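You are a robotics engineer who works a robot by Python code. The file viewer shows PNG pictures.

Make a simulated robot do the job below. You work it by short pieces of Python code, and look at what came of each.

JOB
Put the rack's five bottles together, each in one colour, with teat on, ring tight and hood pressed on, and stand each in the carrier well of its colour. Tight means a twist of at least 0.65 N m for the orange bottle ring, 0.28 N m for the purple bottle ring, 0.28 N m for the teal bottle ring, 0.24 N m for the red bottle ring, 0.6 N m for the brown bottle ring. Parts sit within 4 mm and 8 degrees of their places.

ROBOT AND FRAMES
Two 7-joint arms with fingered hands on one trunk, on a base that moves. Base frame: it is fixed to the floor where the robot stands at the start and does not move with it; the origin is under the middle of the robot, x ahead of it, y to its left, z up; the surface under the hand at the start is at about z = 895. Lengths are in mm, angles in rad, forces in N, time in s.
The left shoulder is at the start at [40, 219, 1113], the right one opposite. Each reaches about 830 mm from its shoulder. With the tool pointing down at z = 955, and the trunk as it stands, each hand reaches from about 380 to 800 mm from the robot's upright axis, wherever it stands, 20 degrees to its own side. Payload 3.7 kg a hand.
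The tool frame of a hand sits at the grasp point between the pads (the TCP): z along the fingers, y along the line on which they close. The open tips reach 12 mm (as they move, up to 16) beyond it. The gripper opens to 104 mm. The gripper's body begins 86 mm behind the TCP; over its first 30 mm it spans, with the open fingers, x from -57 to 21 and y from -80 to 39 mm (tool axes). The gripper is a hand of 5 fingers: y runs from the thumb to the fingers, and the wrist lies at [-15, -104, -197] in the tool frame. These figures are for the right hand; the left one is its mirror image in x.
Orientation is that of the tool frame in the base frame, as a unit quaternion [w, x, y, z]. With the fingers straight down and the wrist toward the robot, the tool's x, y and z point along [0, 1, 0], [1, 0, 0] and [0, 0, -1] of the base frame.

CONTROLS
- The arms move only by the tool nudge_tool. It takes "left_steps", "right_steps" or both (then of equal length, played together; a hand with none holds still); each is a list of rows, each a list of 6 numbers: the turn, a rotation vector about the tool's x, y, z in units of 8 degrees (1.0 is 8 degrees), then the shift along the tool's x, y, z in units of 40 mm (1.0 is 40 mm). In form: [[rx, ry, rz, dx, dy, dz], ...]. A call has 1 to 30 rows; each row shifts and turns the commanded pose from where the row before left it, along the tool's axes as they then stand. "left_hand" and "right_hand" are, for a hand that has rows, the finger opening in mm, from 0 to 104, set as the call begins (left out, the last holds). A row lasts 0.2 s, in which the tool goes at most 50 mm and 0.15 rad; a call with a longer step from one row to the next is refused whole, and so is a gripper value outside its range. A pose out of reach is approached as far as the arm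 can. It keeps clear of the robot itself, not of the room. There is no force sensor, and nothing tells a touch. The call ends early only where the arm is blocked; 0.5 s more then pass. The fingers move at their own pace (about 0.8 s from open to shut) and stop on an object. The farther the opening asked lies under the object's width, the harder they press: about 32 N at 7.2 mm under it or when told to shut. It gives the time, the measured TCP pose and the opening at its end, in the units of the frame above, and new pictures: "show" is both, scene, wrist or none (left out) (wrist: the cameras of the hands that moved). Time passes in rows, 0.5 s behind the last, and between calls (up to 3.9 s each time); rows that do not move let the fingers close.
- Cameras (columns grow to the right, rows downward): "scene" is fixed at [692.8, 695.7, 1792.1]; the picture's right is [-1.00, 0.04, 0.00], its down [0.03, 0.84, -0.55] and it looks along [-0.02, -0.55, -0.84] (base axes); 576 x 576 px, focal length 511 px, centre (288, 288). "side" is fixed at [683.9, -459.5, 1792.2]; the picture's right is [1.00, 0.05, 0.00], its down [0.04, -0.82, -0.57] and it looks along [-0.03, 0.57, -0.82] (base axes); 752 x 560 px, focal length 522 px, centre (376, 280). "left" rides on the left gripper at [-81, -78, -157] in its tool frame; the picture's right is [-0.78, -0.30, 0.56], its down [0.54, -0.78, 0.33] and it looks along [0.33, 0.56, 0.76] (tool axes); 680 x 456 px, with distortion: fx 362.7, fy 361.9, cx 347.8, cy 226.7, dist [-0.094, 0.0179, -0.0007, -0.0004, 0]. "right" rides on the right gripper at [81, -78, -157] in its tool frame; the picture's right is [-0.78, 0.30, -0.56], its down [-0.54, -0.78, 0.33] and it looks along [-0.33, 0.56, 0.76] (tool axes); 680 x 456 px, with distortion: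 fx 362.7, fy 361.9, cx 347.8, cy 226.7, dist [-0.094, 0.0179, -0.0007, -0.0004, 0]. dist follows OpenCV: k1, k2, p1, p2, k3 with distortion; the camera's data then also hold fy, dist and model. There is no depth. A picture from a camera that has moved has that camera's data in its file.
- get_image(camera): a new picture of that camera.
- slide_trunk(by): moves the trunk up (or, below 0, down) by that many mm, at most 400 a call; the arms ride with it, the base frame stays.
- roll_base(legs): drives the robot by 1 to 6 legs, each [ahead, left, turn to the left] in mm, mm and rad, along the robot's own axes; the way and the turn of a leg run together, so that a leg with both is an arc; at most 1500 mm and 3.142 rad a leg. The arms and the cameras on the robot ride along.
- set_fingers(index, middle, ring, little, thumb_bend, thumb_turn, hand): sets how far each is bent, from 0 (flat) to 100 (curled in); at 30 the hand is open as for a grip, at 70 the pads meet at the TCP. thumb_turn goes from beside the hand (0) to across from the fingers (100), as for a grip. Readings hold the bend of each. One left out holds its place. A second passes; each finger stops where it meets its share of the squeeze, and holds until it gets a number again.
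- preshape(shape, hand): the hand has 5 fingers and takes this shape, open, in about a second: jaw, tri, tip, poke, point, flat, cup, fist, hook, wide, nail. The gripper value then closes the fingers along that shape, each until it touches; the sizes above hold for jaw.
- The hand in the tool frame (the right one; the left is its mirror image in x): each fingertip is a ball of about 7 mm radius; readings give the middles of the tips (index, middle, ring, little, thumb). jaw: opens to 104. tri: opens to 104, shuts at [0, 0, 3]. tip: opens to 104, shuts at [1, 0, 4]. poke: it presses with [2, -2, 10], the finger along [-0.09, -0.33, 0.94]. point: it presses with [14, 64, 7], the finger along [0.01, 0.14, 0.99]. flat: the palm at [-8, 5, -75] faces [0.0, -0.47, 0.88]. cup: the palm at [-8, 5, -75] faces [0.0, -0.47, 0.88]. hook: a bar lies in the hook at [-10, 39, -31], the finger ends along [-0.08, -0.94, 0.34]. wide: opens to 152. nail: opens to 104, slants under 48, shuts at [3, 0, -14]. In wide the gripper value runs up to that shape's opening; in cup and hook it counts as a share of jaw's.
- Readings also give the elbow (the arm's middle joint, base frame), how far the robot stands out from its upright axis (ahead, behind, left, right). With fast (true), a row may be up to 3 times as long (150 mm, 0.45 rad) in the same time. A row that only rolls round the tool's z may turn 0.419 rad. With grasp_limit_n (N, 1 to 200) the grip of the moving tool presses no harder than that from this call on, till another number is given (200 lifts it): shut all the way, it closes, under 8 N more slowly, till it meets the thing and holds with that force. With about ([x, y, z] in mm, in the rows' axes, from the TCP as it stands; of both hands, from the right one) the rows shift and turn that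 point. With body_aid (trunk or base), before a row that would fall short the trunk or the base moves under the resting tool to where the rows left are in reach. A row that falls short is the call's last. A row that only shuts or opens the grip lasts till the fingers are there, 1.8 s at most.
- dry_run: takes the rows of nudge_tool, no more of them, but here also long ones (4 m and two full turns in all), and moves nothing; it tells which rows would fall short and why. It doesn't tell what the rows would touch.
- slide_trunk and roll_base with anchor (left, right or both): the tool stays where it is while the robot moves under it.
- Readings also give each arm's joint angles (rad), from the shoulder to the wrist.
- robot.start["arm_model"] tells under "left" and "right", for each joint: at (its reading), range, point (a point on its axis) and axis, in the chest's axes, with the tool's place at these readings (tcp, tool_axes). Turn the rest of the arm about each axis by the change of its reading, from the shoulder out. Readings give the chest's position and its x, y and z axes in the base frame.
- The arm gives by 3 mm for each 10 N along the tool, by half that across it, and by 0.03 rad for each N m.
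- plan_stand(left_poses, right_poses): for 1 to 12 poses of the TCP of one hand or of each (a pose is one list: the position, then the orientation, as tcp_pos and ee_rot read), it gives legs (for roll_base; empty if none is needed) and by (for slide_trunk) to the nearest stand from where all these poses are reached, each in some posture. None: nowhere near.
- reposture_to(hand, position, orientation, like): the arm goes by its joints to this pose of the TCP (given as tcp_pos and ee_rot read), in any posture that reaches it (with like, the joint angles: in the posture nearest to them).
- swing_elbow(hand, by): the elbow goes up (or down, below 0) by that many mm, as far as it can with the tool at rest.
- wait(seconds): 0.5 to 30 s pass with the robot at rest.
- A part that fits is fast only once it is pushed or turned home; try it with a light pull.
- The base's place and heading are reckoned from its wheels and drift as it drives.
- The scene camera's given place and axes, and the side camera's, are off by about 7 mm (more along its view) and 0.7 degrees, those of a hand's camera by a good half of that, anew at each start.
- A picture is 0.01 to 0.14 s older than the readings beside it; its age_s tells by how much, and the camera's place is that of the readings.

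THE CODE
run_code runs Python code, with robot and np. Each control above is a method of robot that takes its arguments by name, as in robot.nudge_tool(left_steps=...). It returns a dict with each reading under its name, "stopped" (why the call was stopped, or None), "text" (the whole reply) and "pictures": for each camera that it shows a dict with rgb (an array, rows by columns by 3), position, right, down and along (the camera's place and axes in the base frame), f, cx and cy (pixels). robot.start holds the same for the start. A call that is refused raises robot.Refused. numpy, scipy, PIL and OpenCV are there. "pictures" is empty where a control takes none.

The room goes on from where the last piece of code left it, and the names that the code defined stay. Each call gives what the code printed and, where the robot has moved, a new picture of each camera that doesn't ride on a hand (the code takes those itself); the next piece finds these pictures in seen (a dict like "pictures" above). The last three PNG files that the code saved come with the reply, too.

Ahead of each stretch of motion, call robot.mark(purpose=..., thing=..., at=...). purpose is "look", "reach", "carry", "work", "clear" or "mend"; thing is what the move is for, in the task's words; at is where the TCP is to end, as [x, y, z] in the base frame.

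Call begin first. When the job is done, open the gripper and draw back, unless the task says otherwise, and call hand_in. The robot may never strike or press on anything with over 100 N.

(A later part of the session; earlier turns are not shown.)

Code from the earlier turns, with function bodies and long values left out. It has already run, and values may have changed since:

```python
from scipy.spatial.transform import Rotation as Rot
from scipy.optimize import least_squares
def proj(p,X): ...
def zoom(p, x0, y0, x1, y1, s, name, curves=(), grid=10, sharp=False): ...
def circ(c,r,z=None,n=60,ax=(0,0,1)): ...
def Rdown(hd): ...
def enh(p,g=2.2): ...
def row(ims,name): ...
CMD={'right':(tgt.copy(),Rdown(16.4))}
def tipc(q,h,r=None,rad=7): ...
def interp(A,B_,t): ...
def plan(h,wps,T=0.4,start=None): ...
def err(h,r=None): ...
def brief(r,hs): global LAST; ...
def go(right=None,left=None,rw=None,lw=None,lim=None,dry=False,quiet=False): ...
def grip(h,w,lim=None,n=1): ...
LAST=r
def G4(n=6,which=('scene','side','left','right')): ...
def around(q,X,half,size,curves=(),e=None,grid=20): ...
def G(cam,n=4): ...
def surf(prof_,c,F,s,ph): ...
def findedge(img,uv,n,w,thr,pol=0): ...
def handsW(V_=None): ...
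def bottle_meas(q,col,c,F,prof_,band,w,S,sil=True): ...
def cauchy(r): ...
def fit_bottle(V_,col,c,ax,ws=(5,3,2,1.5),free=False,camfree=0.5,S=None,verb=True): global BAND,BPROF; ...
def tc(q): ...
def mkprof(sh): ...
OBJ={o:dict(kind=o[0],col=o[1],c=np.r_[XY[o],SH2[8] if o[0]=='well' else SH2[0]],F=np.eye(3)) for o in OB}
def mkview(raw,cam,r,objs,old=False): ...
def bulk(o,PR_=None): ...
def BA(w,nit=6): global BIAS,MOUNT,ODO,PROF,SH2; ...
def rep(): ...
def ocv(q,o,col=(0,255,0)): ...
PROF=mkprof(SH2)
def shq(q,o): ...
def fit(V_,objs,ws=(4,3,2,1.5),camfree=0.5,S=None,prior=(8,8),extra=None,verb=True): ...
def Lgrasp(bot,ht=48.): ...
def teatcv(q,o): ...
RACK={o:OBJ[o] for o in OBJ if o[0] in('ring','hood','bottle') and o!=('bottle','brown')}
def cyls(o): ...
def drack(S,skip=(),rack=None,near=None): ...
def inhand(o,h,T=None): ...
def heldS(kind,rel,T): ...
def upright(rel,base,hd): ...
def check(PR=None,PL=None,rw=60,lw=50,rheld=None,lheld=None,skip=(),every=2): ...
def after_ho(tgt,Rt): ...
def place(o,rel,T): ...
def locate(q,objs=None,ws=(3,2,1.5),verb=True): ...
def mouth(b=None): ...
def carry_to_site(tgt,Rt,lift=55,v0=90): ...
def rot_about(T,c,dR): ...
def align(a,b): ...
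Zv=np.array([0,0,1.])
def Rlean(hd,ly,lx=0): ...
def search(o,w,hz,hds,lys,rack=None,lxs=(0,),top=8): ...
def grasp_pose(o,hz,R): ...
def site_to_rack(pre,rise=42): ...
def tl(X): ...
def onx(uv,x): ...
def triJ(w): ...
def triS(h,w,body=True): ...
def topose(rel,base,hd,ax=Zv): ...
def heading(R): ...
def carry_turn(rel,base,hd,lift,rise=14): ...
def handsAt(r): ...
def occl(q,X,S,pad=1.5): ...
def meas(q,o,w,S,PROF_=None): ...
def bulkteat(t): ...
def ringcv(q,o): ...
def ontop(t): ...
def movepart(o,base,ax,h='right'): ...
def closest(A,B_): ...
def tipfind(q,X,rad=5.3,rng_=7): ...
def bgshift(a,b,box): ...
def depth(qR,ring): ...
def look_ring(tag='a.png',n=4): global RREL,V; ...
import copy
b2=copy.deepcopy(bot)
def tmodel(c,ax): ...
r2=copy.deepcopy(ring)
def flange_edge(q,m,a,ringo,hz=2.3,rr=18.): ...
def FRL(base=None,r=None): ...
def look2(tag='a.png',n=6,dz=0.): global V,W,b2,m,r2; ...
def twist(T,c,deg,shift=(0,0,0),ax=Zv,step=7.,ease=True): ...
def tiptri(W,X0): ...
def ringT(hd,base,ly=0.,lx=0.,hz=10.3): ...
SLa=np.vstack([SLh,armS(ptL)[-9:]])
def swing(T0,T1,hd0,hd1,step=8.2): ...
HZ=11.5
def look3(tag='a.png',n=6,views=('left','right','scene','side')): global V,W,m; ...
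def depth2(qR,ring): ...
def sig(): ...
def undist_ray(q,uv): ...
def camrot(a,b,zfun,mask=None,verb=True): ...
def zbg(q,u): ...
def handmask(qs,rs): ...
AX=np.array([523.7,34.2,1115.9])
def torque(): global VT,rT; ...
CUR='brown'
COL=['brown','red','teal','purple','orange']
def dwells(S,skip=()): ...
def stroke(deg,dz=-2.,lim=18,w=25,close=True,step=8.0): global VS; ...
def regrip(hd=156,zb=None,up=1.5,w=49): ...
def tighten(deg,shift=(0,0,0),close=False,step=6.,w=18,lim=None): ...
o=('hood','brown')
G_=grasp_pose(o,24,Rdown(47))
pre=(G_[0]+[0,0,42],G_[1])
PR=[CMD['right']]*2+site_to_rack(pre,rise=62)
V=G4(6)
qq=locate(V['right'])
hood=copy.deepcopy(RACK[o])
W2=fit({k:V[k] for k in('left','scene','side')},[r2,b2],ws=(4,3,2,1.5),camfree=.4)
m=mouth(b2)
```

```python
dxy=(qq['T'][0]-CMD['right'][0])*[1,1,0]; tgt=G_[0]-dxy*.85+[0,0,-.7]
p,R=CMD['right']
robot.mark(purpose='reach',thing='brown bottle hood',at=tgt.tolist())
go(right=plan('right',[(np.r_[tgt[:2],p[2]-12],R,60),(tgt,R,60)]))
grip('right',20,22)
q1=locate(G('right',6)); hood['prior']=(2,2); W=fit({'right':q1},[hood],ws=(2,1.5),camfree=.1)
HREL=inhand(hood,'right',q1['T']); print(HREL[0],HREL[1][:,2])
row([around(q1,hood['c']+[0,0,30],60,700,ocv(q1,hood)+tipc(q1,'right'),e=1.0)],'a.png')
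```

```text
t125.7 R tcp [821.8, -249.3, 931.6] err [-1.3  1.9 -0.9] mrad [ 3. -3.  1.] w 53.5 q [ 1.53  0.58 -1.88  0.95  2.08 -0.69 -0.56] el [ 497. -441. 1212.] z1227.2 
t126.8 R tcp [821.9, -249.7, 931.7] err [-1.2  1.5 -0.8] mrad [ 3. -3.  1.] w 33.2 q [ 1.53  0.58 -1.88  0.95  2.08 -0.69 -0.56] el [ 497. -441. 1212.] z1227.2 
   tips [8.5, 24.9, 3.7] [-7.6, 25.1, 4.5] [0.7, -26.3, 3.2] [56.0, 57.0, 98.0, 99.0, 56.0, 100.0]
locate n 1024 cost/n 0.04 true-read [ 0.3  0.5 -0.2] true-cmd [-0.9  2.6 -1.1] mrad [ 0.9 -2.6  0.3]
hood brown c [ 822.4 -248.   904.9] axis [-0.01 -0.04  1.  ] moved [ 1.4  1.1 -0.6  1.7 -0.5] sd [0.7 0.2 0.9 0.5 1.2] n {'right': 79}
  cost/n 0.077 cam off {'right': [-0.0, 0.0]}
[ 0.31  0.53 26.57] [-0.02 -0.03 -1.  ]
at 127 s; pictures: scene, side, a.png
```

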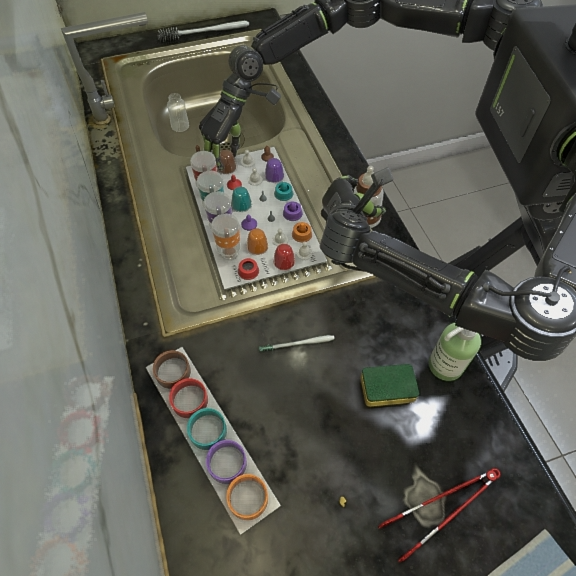

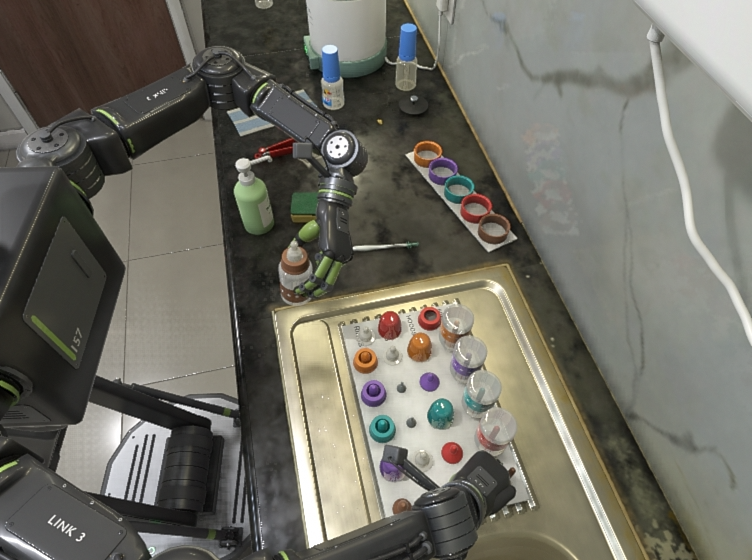

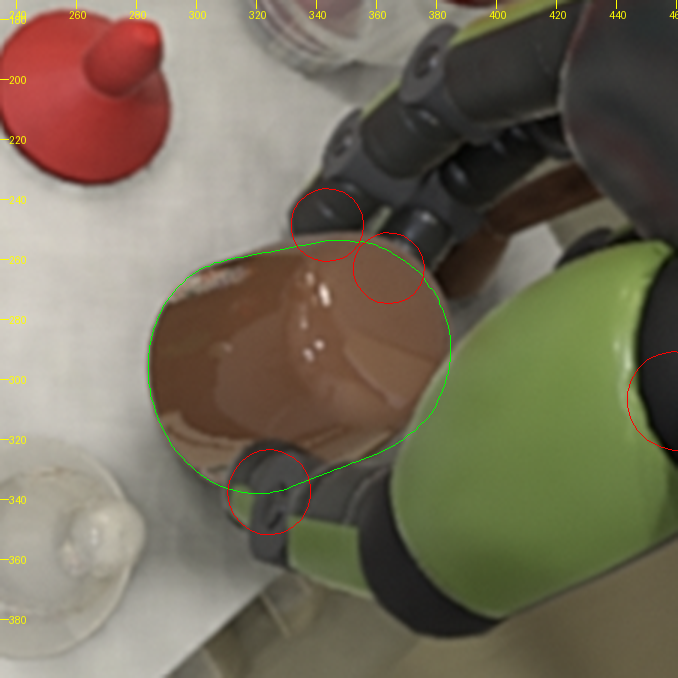

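```python
def fitrigid(V_,parts,c,F,ws=(3,2,1.5),camfree=.4,prior=(5,5),verb=True,S=None):
    """parts: list of (obj, height of its base on the common axis)"""
    ks=list(V_); S=handsAt(LAST) if S is None else S; x=np.zeros(5+2*len(ks)); hm=60.
    def unp(x):
        F2=F@Rot.from_rotvec([x[3]/57.3,x[4]/57.3,0]).as_matrix(); return c+F[:,2]*hm+x[:3]-F2[:,2]*hm,F2,x[5:].reshape(-1,2)
    def put(x):
        c2,F2,off=unp(x)
        for o,h in parts: o['c']=c2+F2[:,2]*h; o['F']=F2.copy()
        return off
    for w in ws:
        off=put(x); Ms=[]
        for i,k in enumerate(ks):
            for o,h in parts:
                if k in o.get('skip',()): continue
                S2_=np.vstack([S]+[bulk(o2) for o2,_ in parts if o2 is not o and o2['kind'] in('ring','hood')])
                for kd,s,ph,e,n in meas(shq(V_[k],off[i]),o,w*(1 if k in('left','right') else .7)+.3,S2_):
                    if 'hr' in o and len(s):
                        hh=np.interp(s,np.arange(len(PROF[kd])),PROF[kd][:,1]); ok=(hh>=o['hr'][0])&(hh<=o['hr'][1]); s,ph,e,n=s[ok],ph[ok],e[ok],n[ok]
                    if len(s): Ms.append((i,h,kd,s,ph,e,n))
        def f(x):
            c2,F2,o=unp(x)
            return np.concatenate([.4*cauchy(np.sum((proj(shq(V_[ks[i]],o[i]),surf(PROF[kd],c2+F2[:,2]*h,F2,s,ph))-e)*n,1)/(.2+w*.1)) for i,h,kd,s,ph,e,n in Ms]+[(o/np.array([[camfree*(1.5 if k in('scene','side') else 1)] for k in ks])).ravel(),x[:3]/prior[0],x[3:5]/prior[1]])
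        s_=least_squares(f,x,max_nfev=15); x=s_.x
    off=put(x); sd=np.sqrt(np.diag(np.linalg.inv(s_.jac.T@s_.jac)))
    if verb: print('rigid base',parts[0][0]['c'].round(1),'axis',parts[0][0]['F'][:,2].round(3),'moved',x[:5].round(1),'sd',sd[:5].round(1),'cost/n',round(s_.cost/len(s_.fun),3),'off',off.round(1).tolist())
    return {k:shq(V_[k],off[i]) for i,k in enumerate(ks)}
V=G4(6,('left','scene','side')); b2['hr']=(0,84); r2.pop('teat',None); r2['nohole']=True
W2=fitrigid(V,[(b2,0),(r2,86.2)],b2['c'].copy(),b2['F'].copy())
a=b2['F'][:,2]; print('ring',r2['c'])
uv=tipfind(W2['left'],b2['c']+a*134.6,rad=5.6); print(uv,proj(W2['left'],b2['c']+a*134.6))
RACK.pop(('hood','brown'))
def carry_hood(rel,base,hd,ax,lift=52,rise=10):
    p,R=CMD['right']; T=topose(rel,base,hd,ax); up=p+[0,0,lift]; wp=[(p+[0,0,15],R,55),(up,R,130)]
    for t,tz in ((.25,.5),(.55,.9),(.88,1)):
        Rm=interp((p,R),T,t)[1]; wp.append((np.r_[up[:2]+(T[0][:2]-up[:2])*t,up[2]+(T[0][2]+rise-up[2])*tz],Rm,210,.72))
    return plan('right',wp+[(T[0],T[1],100,.6)])
HREL=(np.array([0.3,0.5,26.8]),align(HREL[1][:,2],np.array([0,-0.01,-1.])/np.hypot(1,.01))@HREL[1])
PR=carry_hood(HREL,r2['c']+a*60,95,a,lift=60)
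BREL=inhand(b2,'left',V['left']['T'])
check(PR,None,rw=40,lw=54,rheld=('hood',HREL))
print([ (p.round().tolist()) for p,_ in PR])
```

```text
rigid base [ 520.7   35.6 1030.9] axis [0.08 0.03 1.  ] moved [-0.1  0.  -0.3 -0.4 -0.2] sd [0.3 0.3 0.3 0.2 0.2] cost/n 0.072 off [[-0.4, -0.3], [0.4, 0.3], [-0.8, -0.6]]
ring [ 527.89   37.73 1116.77]
[374.45 187.24] [[374.95 185.99]]
19 rows
  R-L [265, 265, 267, 268, 264, 259, 248, 220, 192, 163, 138, 114, 88, 60, 40, 32, 29, 29, 30]
  R-rack [-23, -23, -17, 7, 18, 37, 59, 89, 115, 142, 171, 193, 214, 224, 233, 237, 238, 239, 240]
  L-rack 135  disp 75  chest 122  mgR 57  mgL 31  ikerr 0
  end R [ 2.04  0.22 -1.64  1.46  2.3  -1.1  -0.34] [ 493. -336. 1367.] L [ 1.52  0.9  -1.61  1.65  2.55 -1.13 -0.27] [ 353.  377. 1216.]
[[823.0, -251.0, 935.0], [823.0, -251.0, 944.0], [823.0, -251.0, 962.0], [820.0, -248.0, 986.0], [809.0, -237.0, 1014.0], [791.0, -218.0, 1043.0], [772.0, -199.0, 1072.0], [752.0, -179.0, 1099.0], [730.0, -157.0, 1124.0], [708.0, -134.0, 1147.0], [685.0, -112.0, 1170.0], [661.0, -87.0, 1188.0], [634.0, -60.0, 1198.0], [607.0, -33.0, 1205.0], [581.0, -7.0, 1210.0], [562.0, 13.0, 1210.0], [548.0, 27.0, 1207.0], [539.0, 36.0, 1204.0], [535.0, 40.0, 1203.0]]
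at 127 s; pictures: none, as the robot has not moved
```

```python
robot.mark(purpose='carry',thing='brown bottle hood',at=PR[-1][0].tolist())
go(right=PR); brief(LAST,['left'])
def look_hood(tag='a.png',n=6,wsb=(3,2,1.5),rigid=True):
    global V,W,HM
    V=G4(n); place(hood,HREL,V['right']['T']); hood['prior']=(2,2.5); b2['prior']=(2,2); r2['prior']=(2,2)
    W=fit(V,[hood,b2,r2],ws=wsb,camfree=.4,verb=False)
    ax=r2['c']-b2['c']; ax=(ax/np.linalg.norm(ax)*2+b2['F'][:,2])/3; ax/=np.linalg.norm(ax); HM=align(Zv,ax).T@(hood['c']-r2['c'])
    print('bottle',b2['c'].round(1),'ring',r2['c'].round(1),'ax',ax.round(3),'| hood',hood['c'].round(1),'ax',hood['F'][:,2].round(3),'| hood-ring',HM.round(1),'in hand',inhand(hood,'right',V['right']['T'])[0].round(1))
    if tag: row([around(W[k],r2['c']+ax*(15+HM[2]/3),60,560,ocv(W[k],hood)+ocv(W[k],r2,(255,0,255)),e=e_) for k,e_ in (('left',1.4),('right',1.),('side',1.))],tag)
    return ax
ax=look_hood()
```

```text
t131.7 R tcp [536.4, 42.9, 1203.8] err [0.9 3.2 0.6] mrad [-3. -3. -3.] w 32.1 q [ 2.04  0.22 -1.63  1.46  2.3  -1.1  -0.34] el [ 491. -334. 1368.] z1226.9 
t131.7 L tcp [523.2, 36.8, 1080.8] err [-0.2  0.2  1.6] mrad [-3.  1.  2.] w 41.8 q [ 1.52  0.9  -1.61  1.66  2.55 -1.12 -0.26] el [ 350.  378. 1218.] z1226.9 
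bottle [ 520.4   36.9 1031.1] ring [ 527.9   38.  1117.2] ax [0.09 0.01 1.  ] | hood [ 532.9   41.1 1177.7] ax [0.06 0.07 1.  ] | hood-ring [-0.2  2.3 60.8] in hand [ 0.6 -0.3 26. ]
at 132 s; pictures: scene, side, a.png
```

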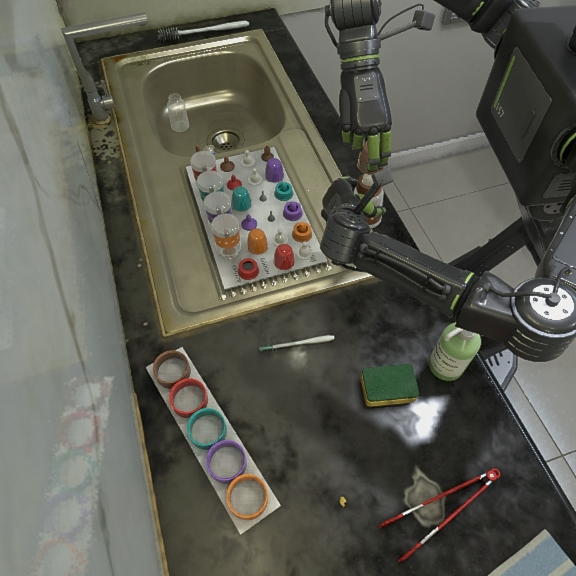

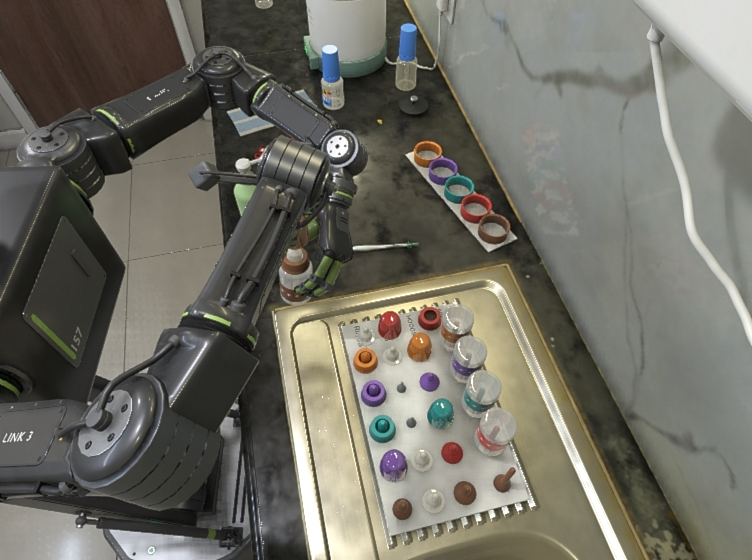

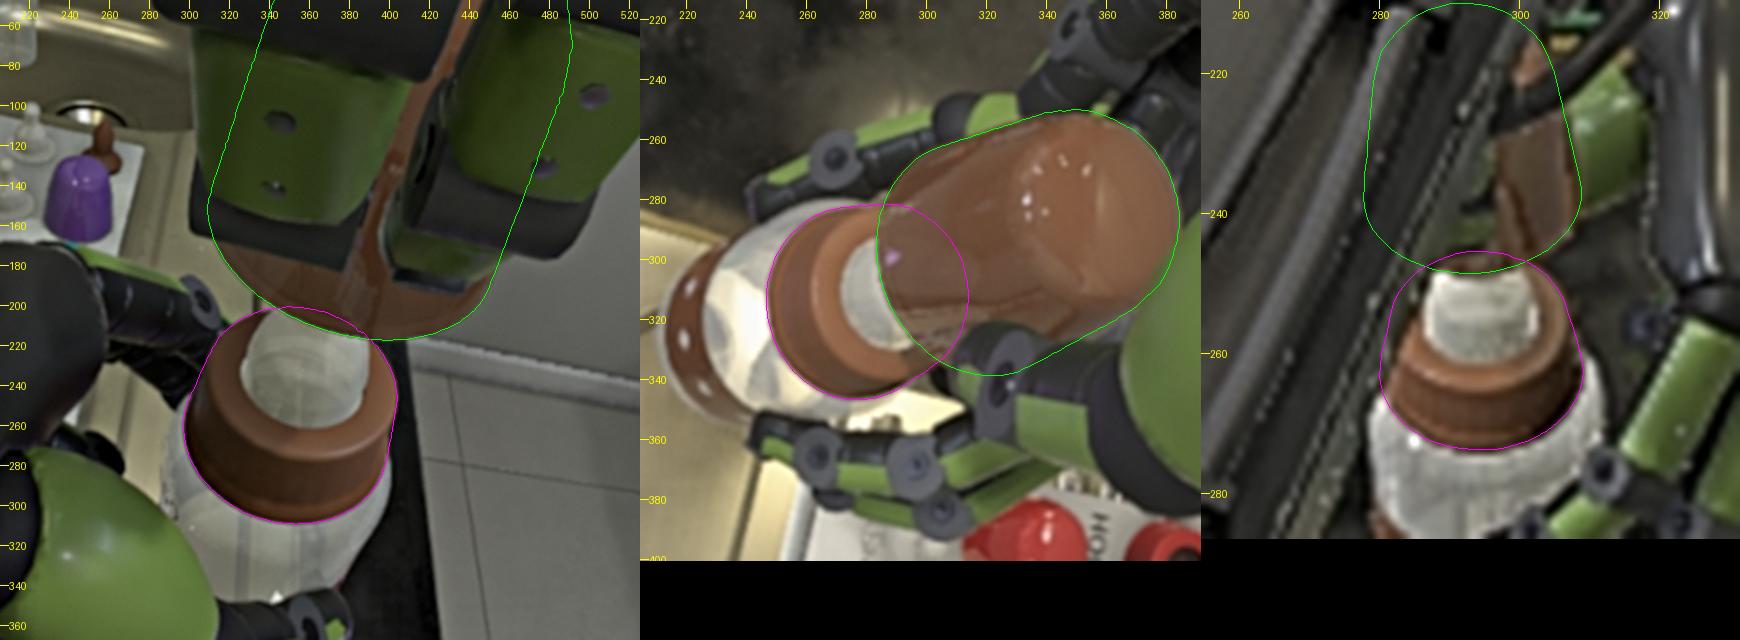

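```python
HREL=inhand(hood,'right',V['right']['T'])
ax=np.array([.085,.028,1]); ax/=np.linalg.norm(ax)
T=movepart(hood,r2['c']+ax*15,ax); print(T[0]-CMD['right'][0])
robot.mark(purpose='carry',thing='brown bottle hood',at=T[0].tolist())
go(right=plan('right',[(T[0]+ax*22,T[1],60),(T[0],T[1],35)])); brief(LAST,['left'])
ax2=look_hood()
```

```text
[ -3.14  -3.78 -45.77]
t133.6 R tcp [532.4, 38.3, 1159.0] err [0.1 2.4 1.6] mrad [ 3. -4. -6.] w 32.1 q [ 1.96  0.28 -1.67  1.58  2.24 -0.96 -0.32] el [ 498. -355. 1345.] z1227.1 
t133.6 L tcp [524.2, 35.3, 1078.6] err [ 0.8 -1.3 -0.6] mrad [1. 2. 2.] w 41.5 q [ 1.52  0.9  -1.61  1.66  2.55 -1.12 -0.26] el [ 350.  378. 1218.] z1227.1 
bottle [ 519.6   36.  1029.2] ring [ 529.3   38.9 1115.3] ax [0.11 0.03 0.99] | hood [ 530.1   40.3 1131.4] ax [0.07 0.01 1.  ] | hood-ring [-1.1  0.8 16.1] in hand [-0.9  1.7 28.2]
at 134 s; pictures: scene, side, a.png
```

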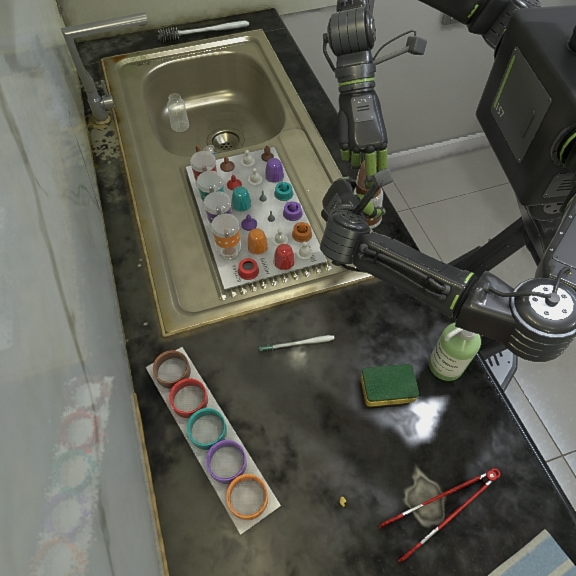

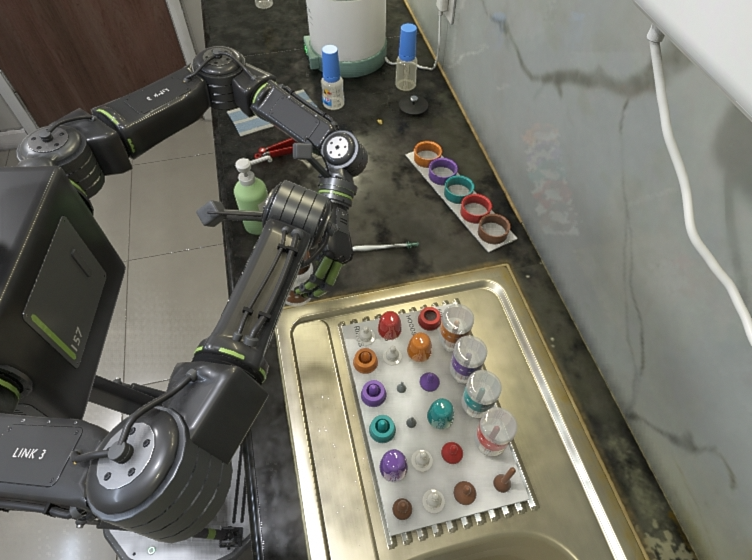

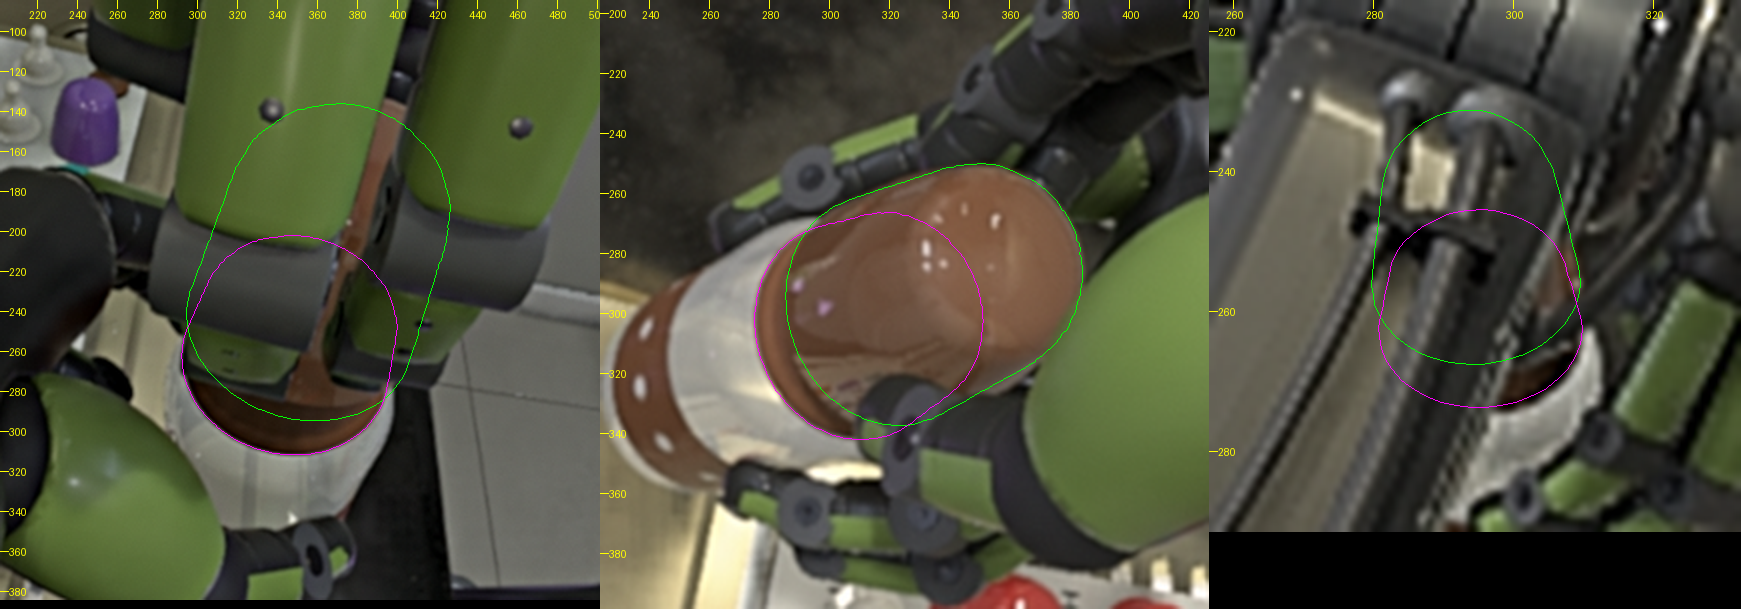

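```python
place(hood,HREL,V['right']['T']); print(hood['c'],hood['F'][:,2],r2['c'],r2['F'][:,2],b2['F'][:,2])
def rims(o,hs,col): return [(circ(o['c']+o['F'][:,2]*h_,np.interp(h_,PROF[o['kind']][:,1],PROF[o['kind']][:,0]),ax=o['F'][:,2]),col) for h_ in hs]
row([zoom(enh(W['left'],2.0),280,240,420,330,6,None,rims(hood,[0],(0,255,0))+rims(r2,[0],(255,0,255)),grid=20),zoom(W['right'],260,240,400,360,6,None,ocv(W['right'],hood)+rims(r2,[0],(255,0,255)),grid=20)],'a.png')
row([zoom(enh(W['left'],2.0),280,240,420,330,6,None,[],grid=20),zoom(W['right'],260,240,400,360,6,None,[],grid=20)],'b.png')
```

```text
[ 528.97   38.13 1133.61] [0.08 0.02 1.  ] [ 529.34   38.94 1115.26] [0.08 0.06 1.  ] [0.11 0.04 0.99]
at 134 s; pictures: a.png, b.png
```

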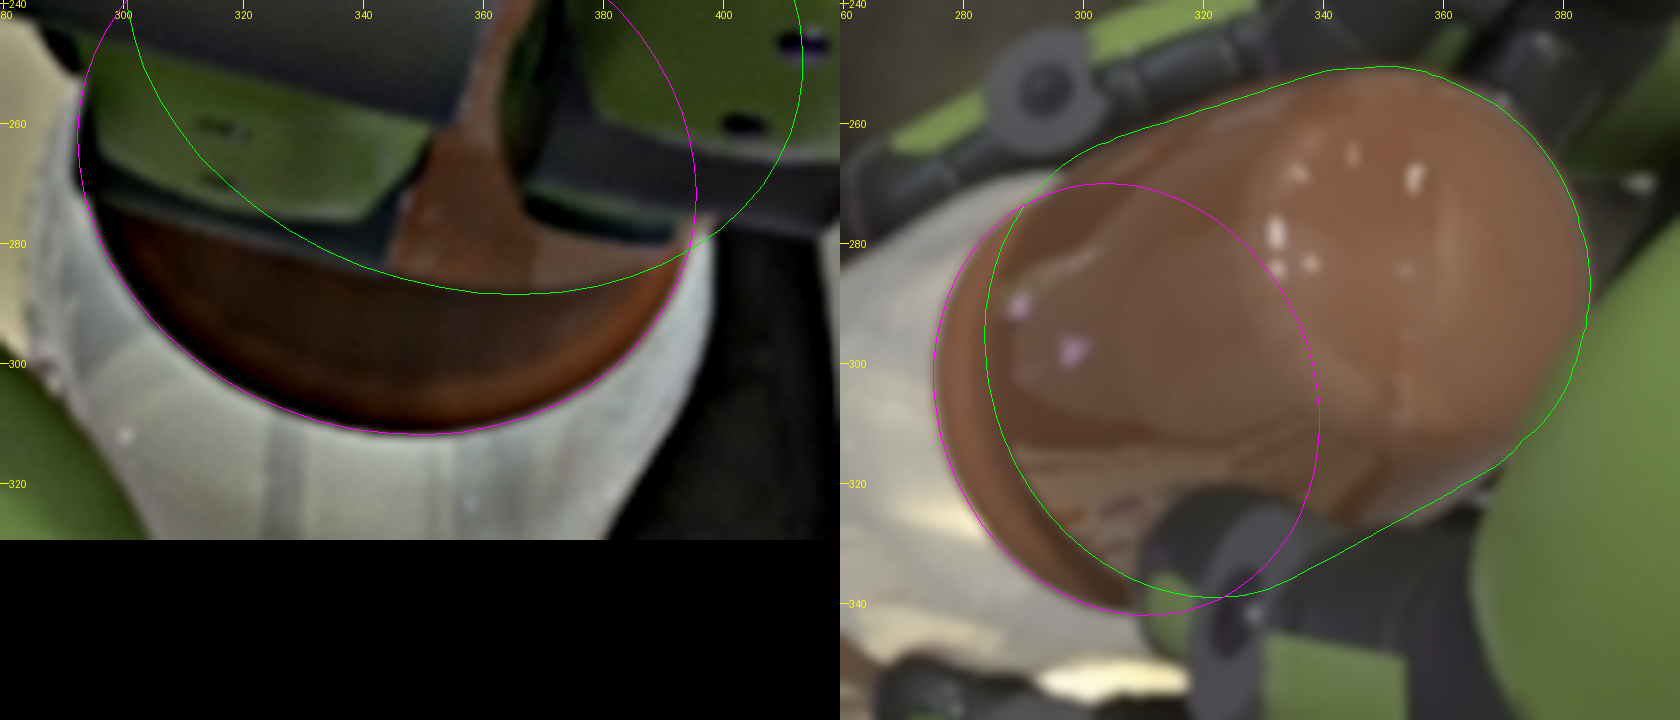

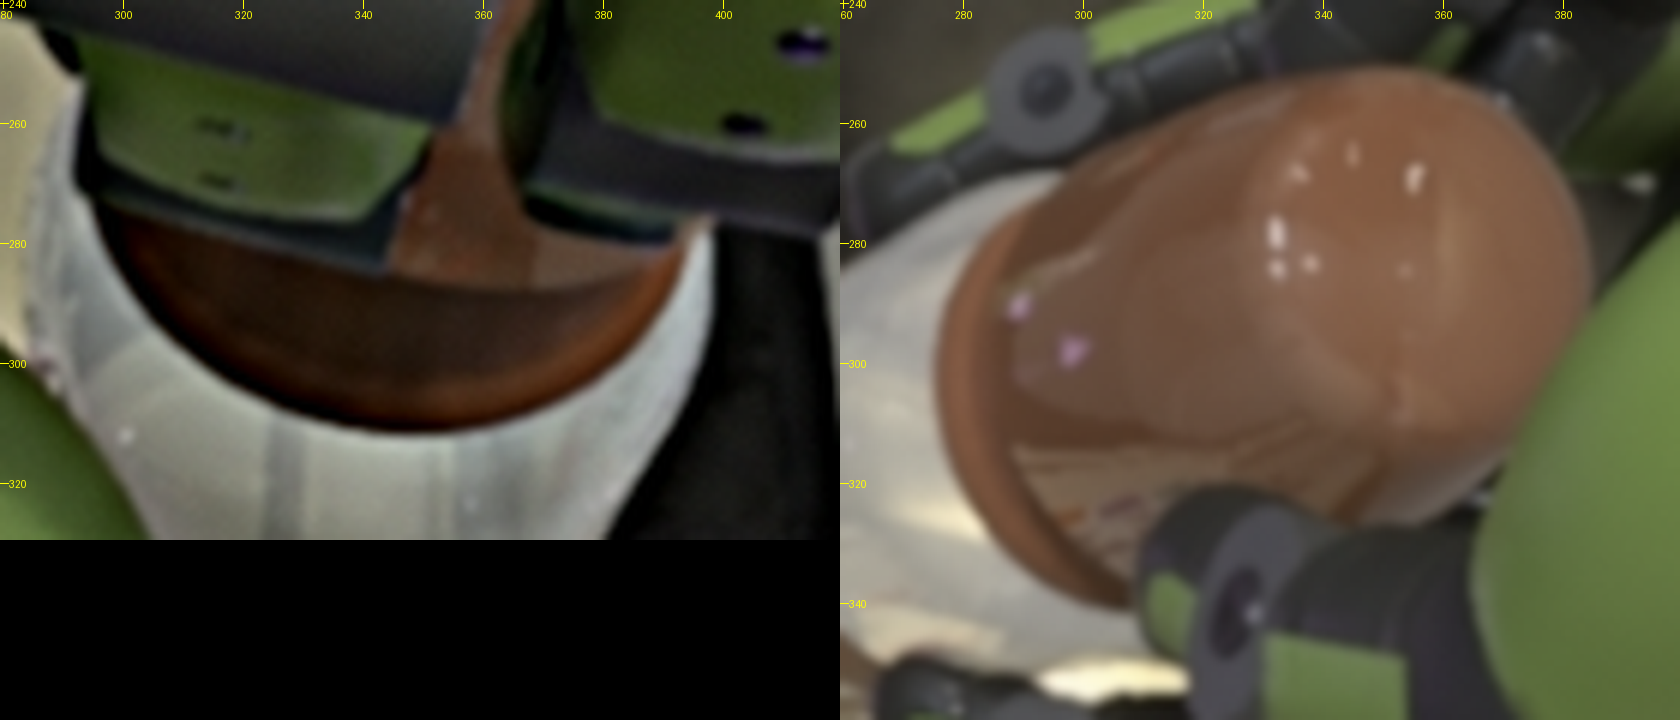

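```python
def look_hood(tag='a.png',n=6):
    global V,W,HM
    V=G4(n); place(hood,HREL,V['right']['T']); b2['prior']=(2,2); r2['hr']=(0,3)
    hb=np.vstack([bulk(hood),[[*(hood['c']+hood['F'][:,2]*6),19]]])
    W=fitrigid({k:V[k] for k in('left','right','scene')},[(b2,0),(r2,86.2)],b2['c'].copy(),b2['F'].copy(),S=np.vstack([handsAt(LAST),hb]),verb=False); ax=b2['F'][:,2]
    HM=align(Zv,ax).T@(hood['c']-r2['c'])
    print('bottle',b2['c'].round(1),'ring',r2['c'].round(1),'ax',ax.round(3),'| hood',hood['c'].round(1),'ax',hood['F'][:,2].round(3),'| hood-ring',HM.round(1))
    if tag: row([around(W['left'],r2['c']+[0,0,0],40,700,rims(hood,[0],(0,255,0))+rims(r2,[0],(255,0,255)),e=1.9),around(W['right'],r2['c']+ax*22,45,700,ocv(W['right'],hood)+rims(r2,[0],(255,0,255)),e=1.)],tag)
    return ax
PR=twist(CMD['right'],hood['c'],-10,(2.2,1.6,-1.5),ax=ax,step=4)
robot.mark(purpose='work',thing='brown bottle hood',at=PR[-1][0].tolist())
go(right=PR); brief(LAST,['left']); ax2=look_hood()
```

```text
t134.9 R tcp [533.5, 38.2, 1155.3] err [-0.5  0.9 -0.7] mrad [ 1. -0. -1.] w 32.0 q [ 2.05  0.29 -1.76  1.65  2.19 -0.85 -0.11] el [ 487. -358. 1365.] z1226.6 
t134.9 L tcp [522.8, 36.2, 1079.5] err [-0.6 -0.4  0.3] mrad [1. 2. 2.] w 41.5 q [ 1.53  0.9  -1.61  1.66  2.55 -1.13 -0.26] el [ 351.  378. 1216.] z1226.6 
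bottle [ 520.4   37.1 1029.7] ring [ 529.1   38.9 1115.5] ax [0.1  0.02 0.99] | hood [ 529.9   38.9 1130.1] ax [0.09 0.03 1.  ] | hood-ring [-0.6 -0.4 14.7]
at 135 s; pictures: scene, side, a.png
```

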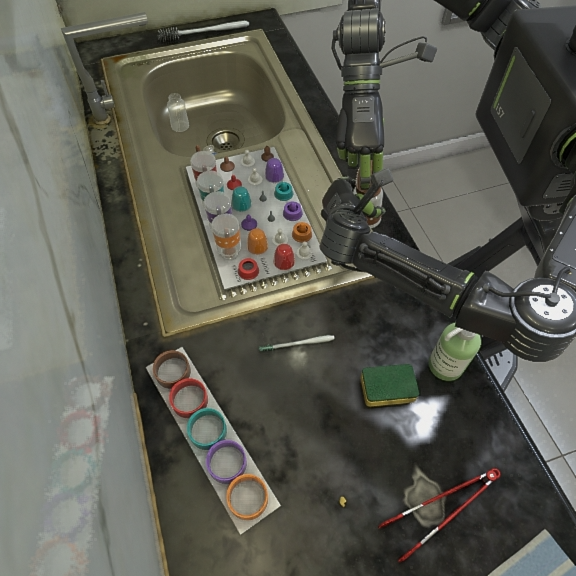

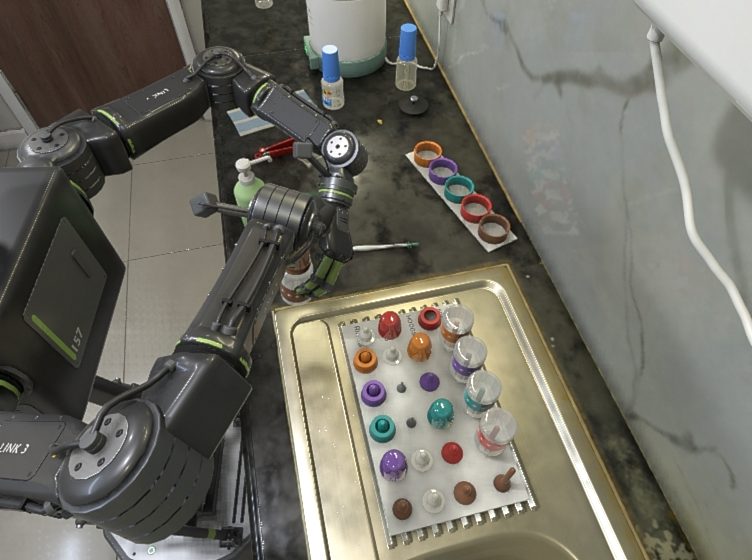

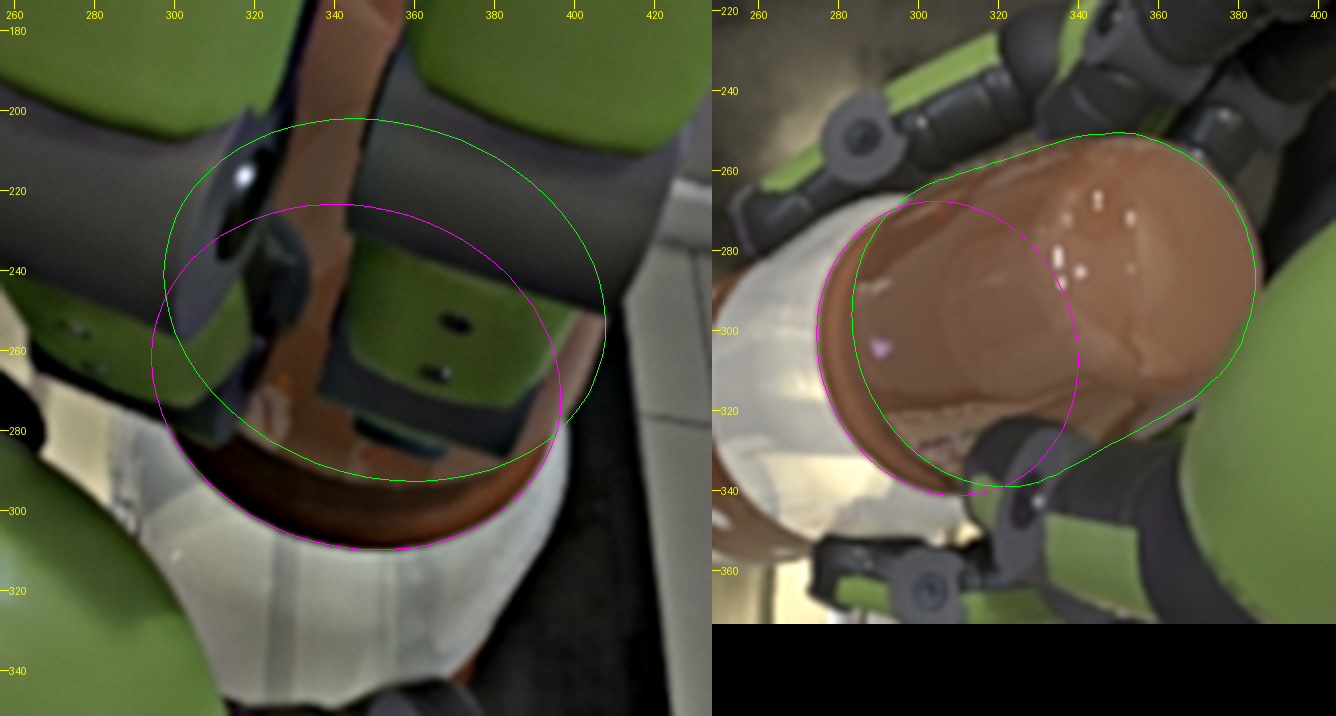

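```python
E1={h:err(h)[0] for h in('right','left')}; VH0=V
p,R=CMD['right']; tgt=p-ax2*11
robot.mark(purpose='work',thing='brown bottle hood',at=tgt.tolist())
go(right=plan('right',[(tgt,R,16)],T=.2)); brief(LAST,['left']); ax3=look_hood(); print(FRL(E1))
```

```text
t136.2 R tcp [533.3, 39.5, 1150.9] err [0.4 2.4 5.8] mrad [ 1. -0. -3.] w 32.2 q [ 2.04  0.29 -1.77  1.66  2.18 -0.84 -0.11] el [ 486. -358. 1364.] z1226.6 
t136.2 L tcp [521.6, 35.8, 1077.5] err [-1.8 -0.8 -1.7] mrad [ 4.  0. -1.] w 41.5 q [ 1.52  0.9  -1.61  1.66  2.55 -1.12 -0.26] el [ 347.  379. 1216.] z1226.6 
bottle [ 519.3   37.1 1026. ] ring [ 527.9   39.3 1111.8] ax [0.1  0.03 0.99] | hood [ 529.4   39.8 1125. ] ax [0.09 0.02 1.  ] | hood-ring [ 0.1  0.2 13.3]
[array([ 3.8, 10.5, 21.8]), array([-3.3,  0.6, -8.7])]
at 136 s; pictures: scene, side, a.png
```

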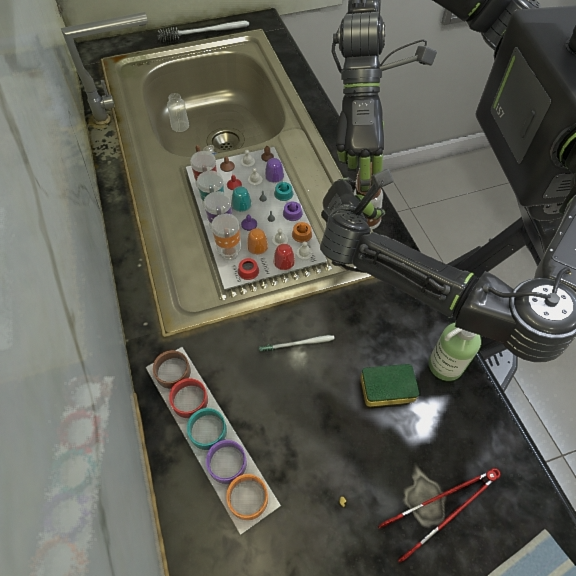

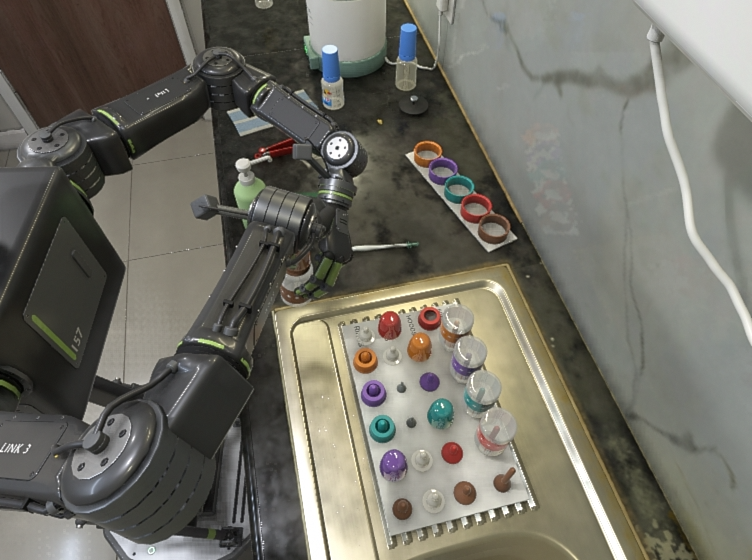

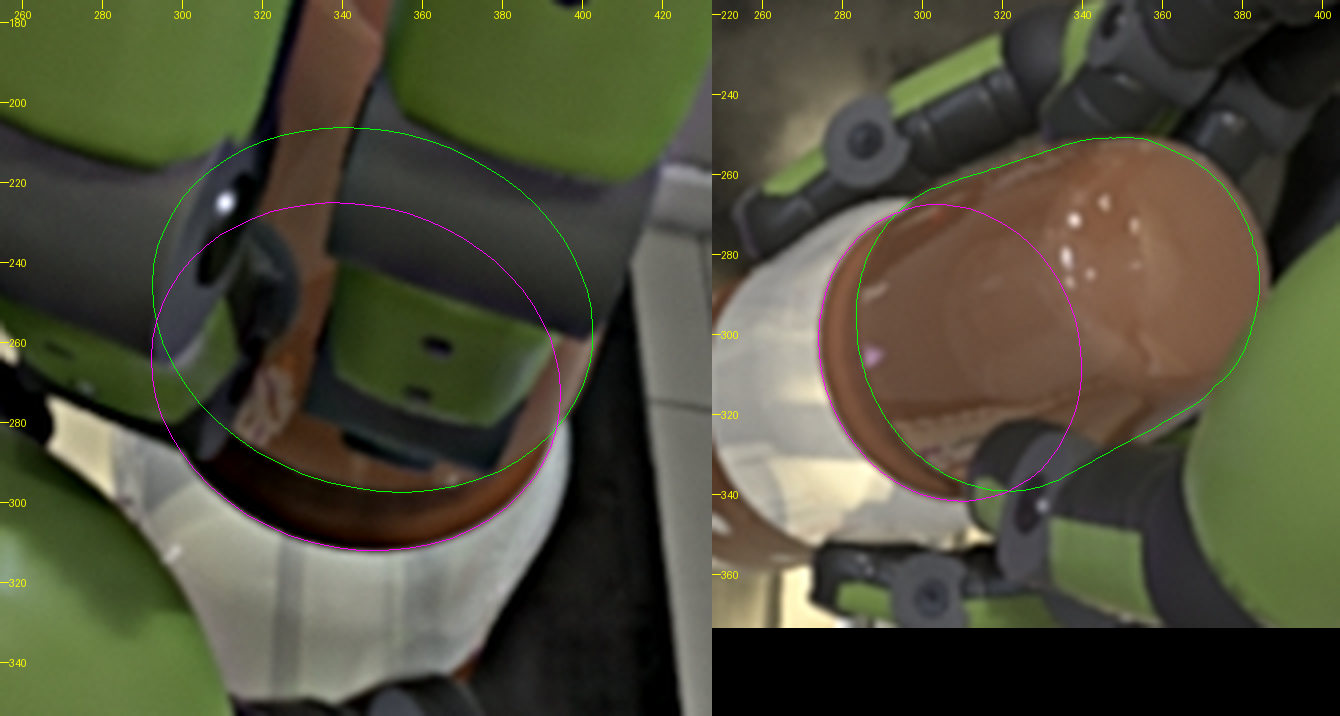

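```python
p,R=CMD['right']; tgt=p-ax3*8; VH1=V
robot.mark(purpose='work',thing='brown bottle hood',at=tgt.tolist())
go(right=plan('right',[(tgt,R,16)],T=.2),lim=200); brief(LAST,['left']); ax3=look_hood(); print(FRL(E1),LAST['left_fingertips'],LAST['right_fingertips'])
```

```text
t137.5 R tcp [533.6, 40.9, 1146.2] err [1.5 4.  9.1] mrad [ 5. -3. -3.] w 31.7 q [ 2.04  0.28 -1.77  1.66  2.17 -0.83 -0.1 ] el [ 490. -355. 1362.] z1226.6 
t137.5 L tcp [522.1, 35.7, 1075.2] err [-1.3 -0.9 -4. ] mrad [ 4.  0. -1.] w 40.5 q [ 1.52  0.9  -1.62  1.66  2.55 -1.12 -0.26] el [ 350.  378. 1215.] z1226.6 
bottle [ 520.4   36.8 1024. ] ring [ 528.2   40.1 1109.8] ax [0.09 0.04 0.99] | hood [ 530.    41.5 1121.4] ax [0.08 0.02 1.  ] | hood-ring [ 0.8  0.9 11.8]
[array([10.1, 21.3, 32.5]), array([  2.5,   1.7, -21.6])] [[-7.5, 27.8, 4.1], [9.9, 31.1, 4.1], [25.3, -4.1, -64.7], [37.0, -5.0, -70.8], [3.6, -31.4, 3.0]] [[9.1, 24.6, 4.9], [-9.1, 24.4, 4.5], [-24.7, -4.2, -64.9], [-36.7, -5.6, -70.5], [0.0, -26.0, 1.8]]
at 137 s; pictures: scene, side, a.png
```

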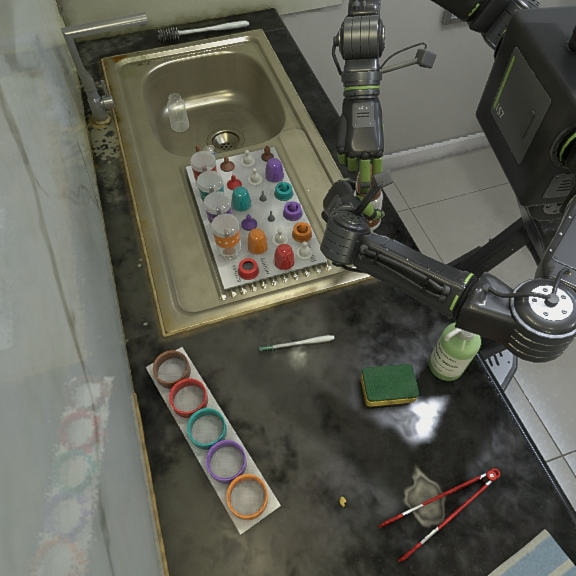

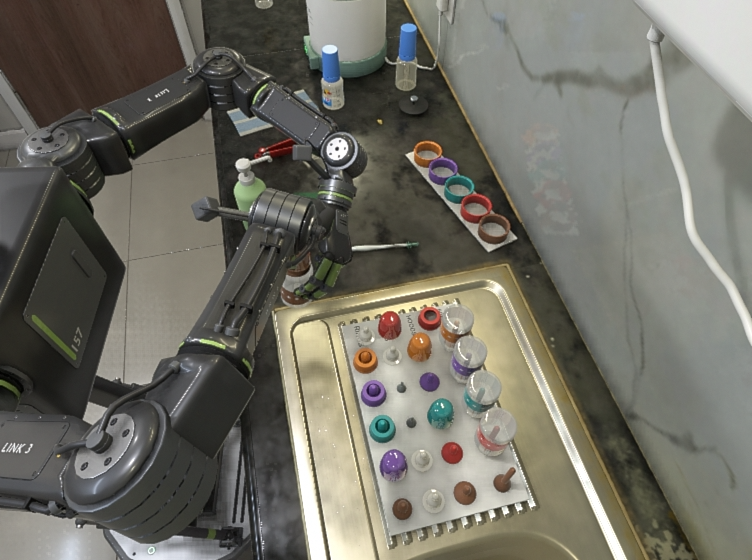

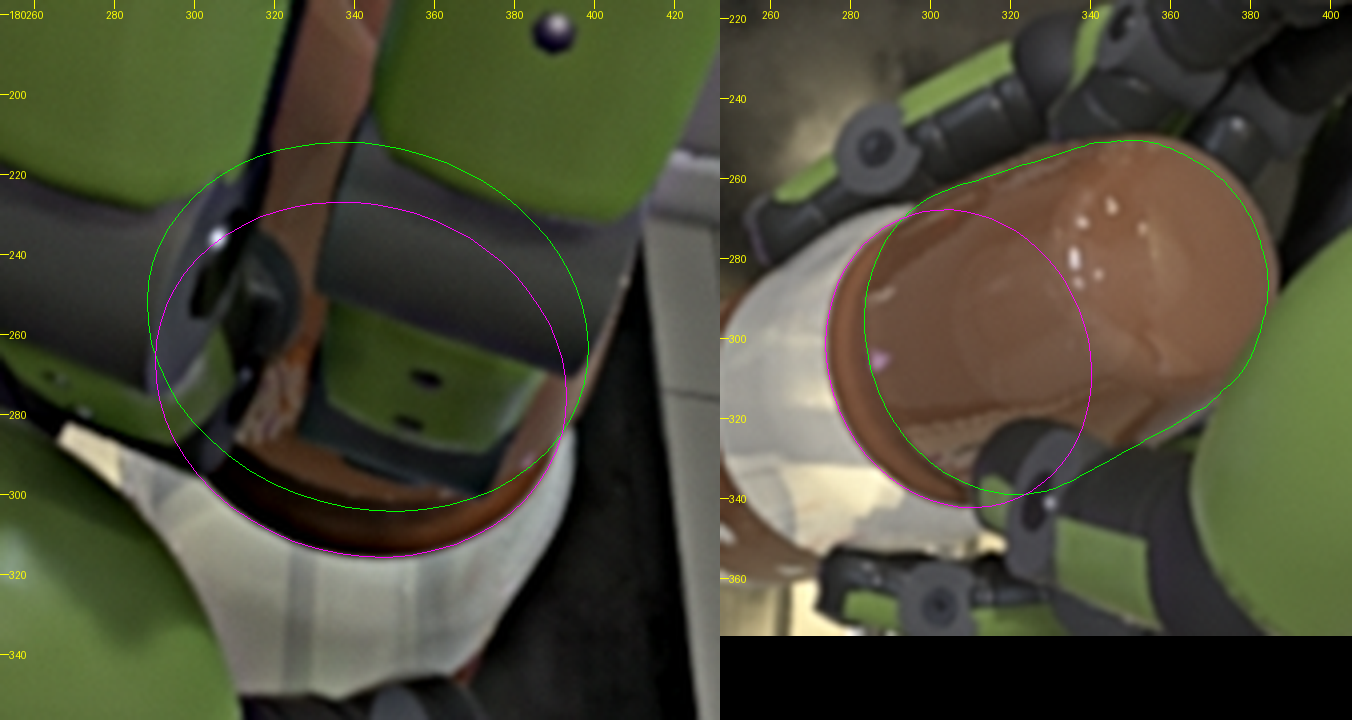

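```python
p,R=CMD['right']; tgt=p+ax3*21.5; VH2=V
robot.mark(purpose='work',thing='brown bottle hood',at=tgt.tolist())
go(right=plan('right',[(tgt,R,28)],T=.2)); brief(LAST,['left']); ax3=look_hood(); print(FRL(E1))
row([zoom(enh(v['left'],2.0),290,260,410,325,4,None,[],grid=20) for v in (VH0,VH2,V)],'b.png')
row([zoom(v['right'],260,260,330,350,6,None,[],grid=20) for v in (VH0,VH2,V)],'c.png')
```

```text
t139.0 R tcp [534.2, 40.4, 1157.4] err [ 0.1  2.7 -1.1] mrad [-3. -0.  1.] w 31.1 q [ 2.05  0.28 -1.76  1.65  2.19 -0.85 -0.11] el [ 490. -355. 1366.] z1227.3 
t139.0 L tcp [523.4, 35.9, 1081.9] err [-0.  -0.7  2.7] mrad [-1. -1.  1.] w 41.7 q [ 1.52  0.9  -1.61  1.66  2.55 -1.12 -0.26] el [ 351.  379. 1219.] z1227.3 
bottle [ 522.5   37.9 1031.3] ring [ 529.1   39.6 1117.2] ax [0.08 0.02 1.  ] | hood [ 530.3   40.6 1130.8] ax [0.09 0.03 1.  ] | hood-ring [ 0.2  0.7 13.7]
[array([ 4.4, 12.1, -1.5]), array([ 0.3, -4.6, 12.3])]
at 139 s; pictures: scene, side, a.png, b.png, c.png
```

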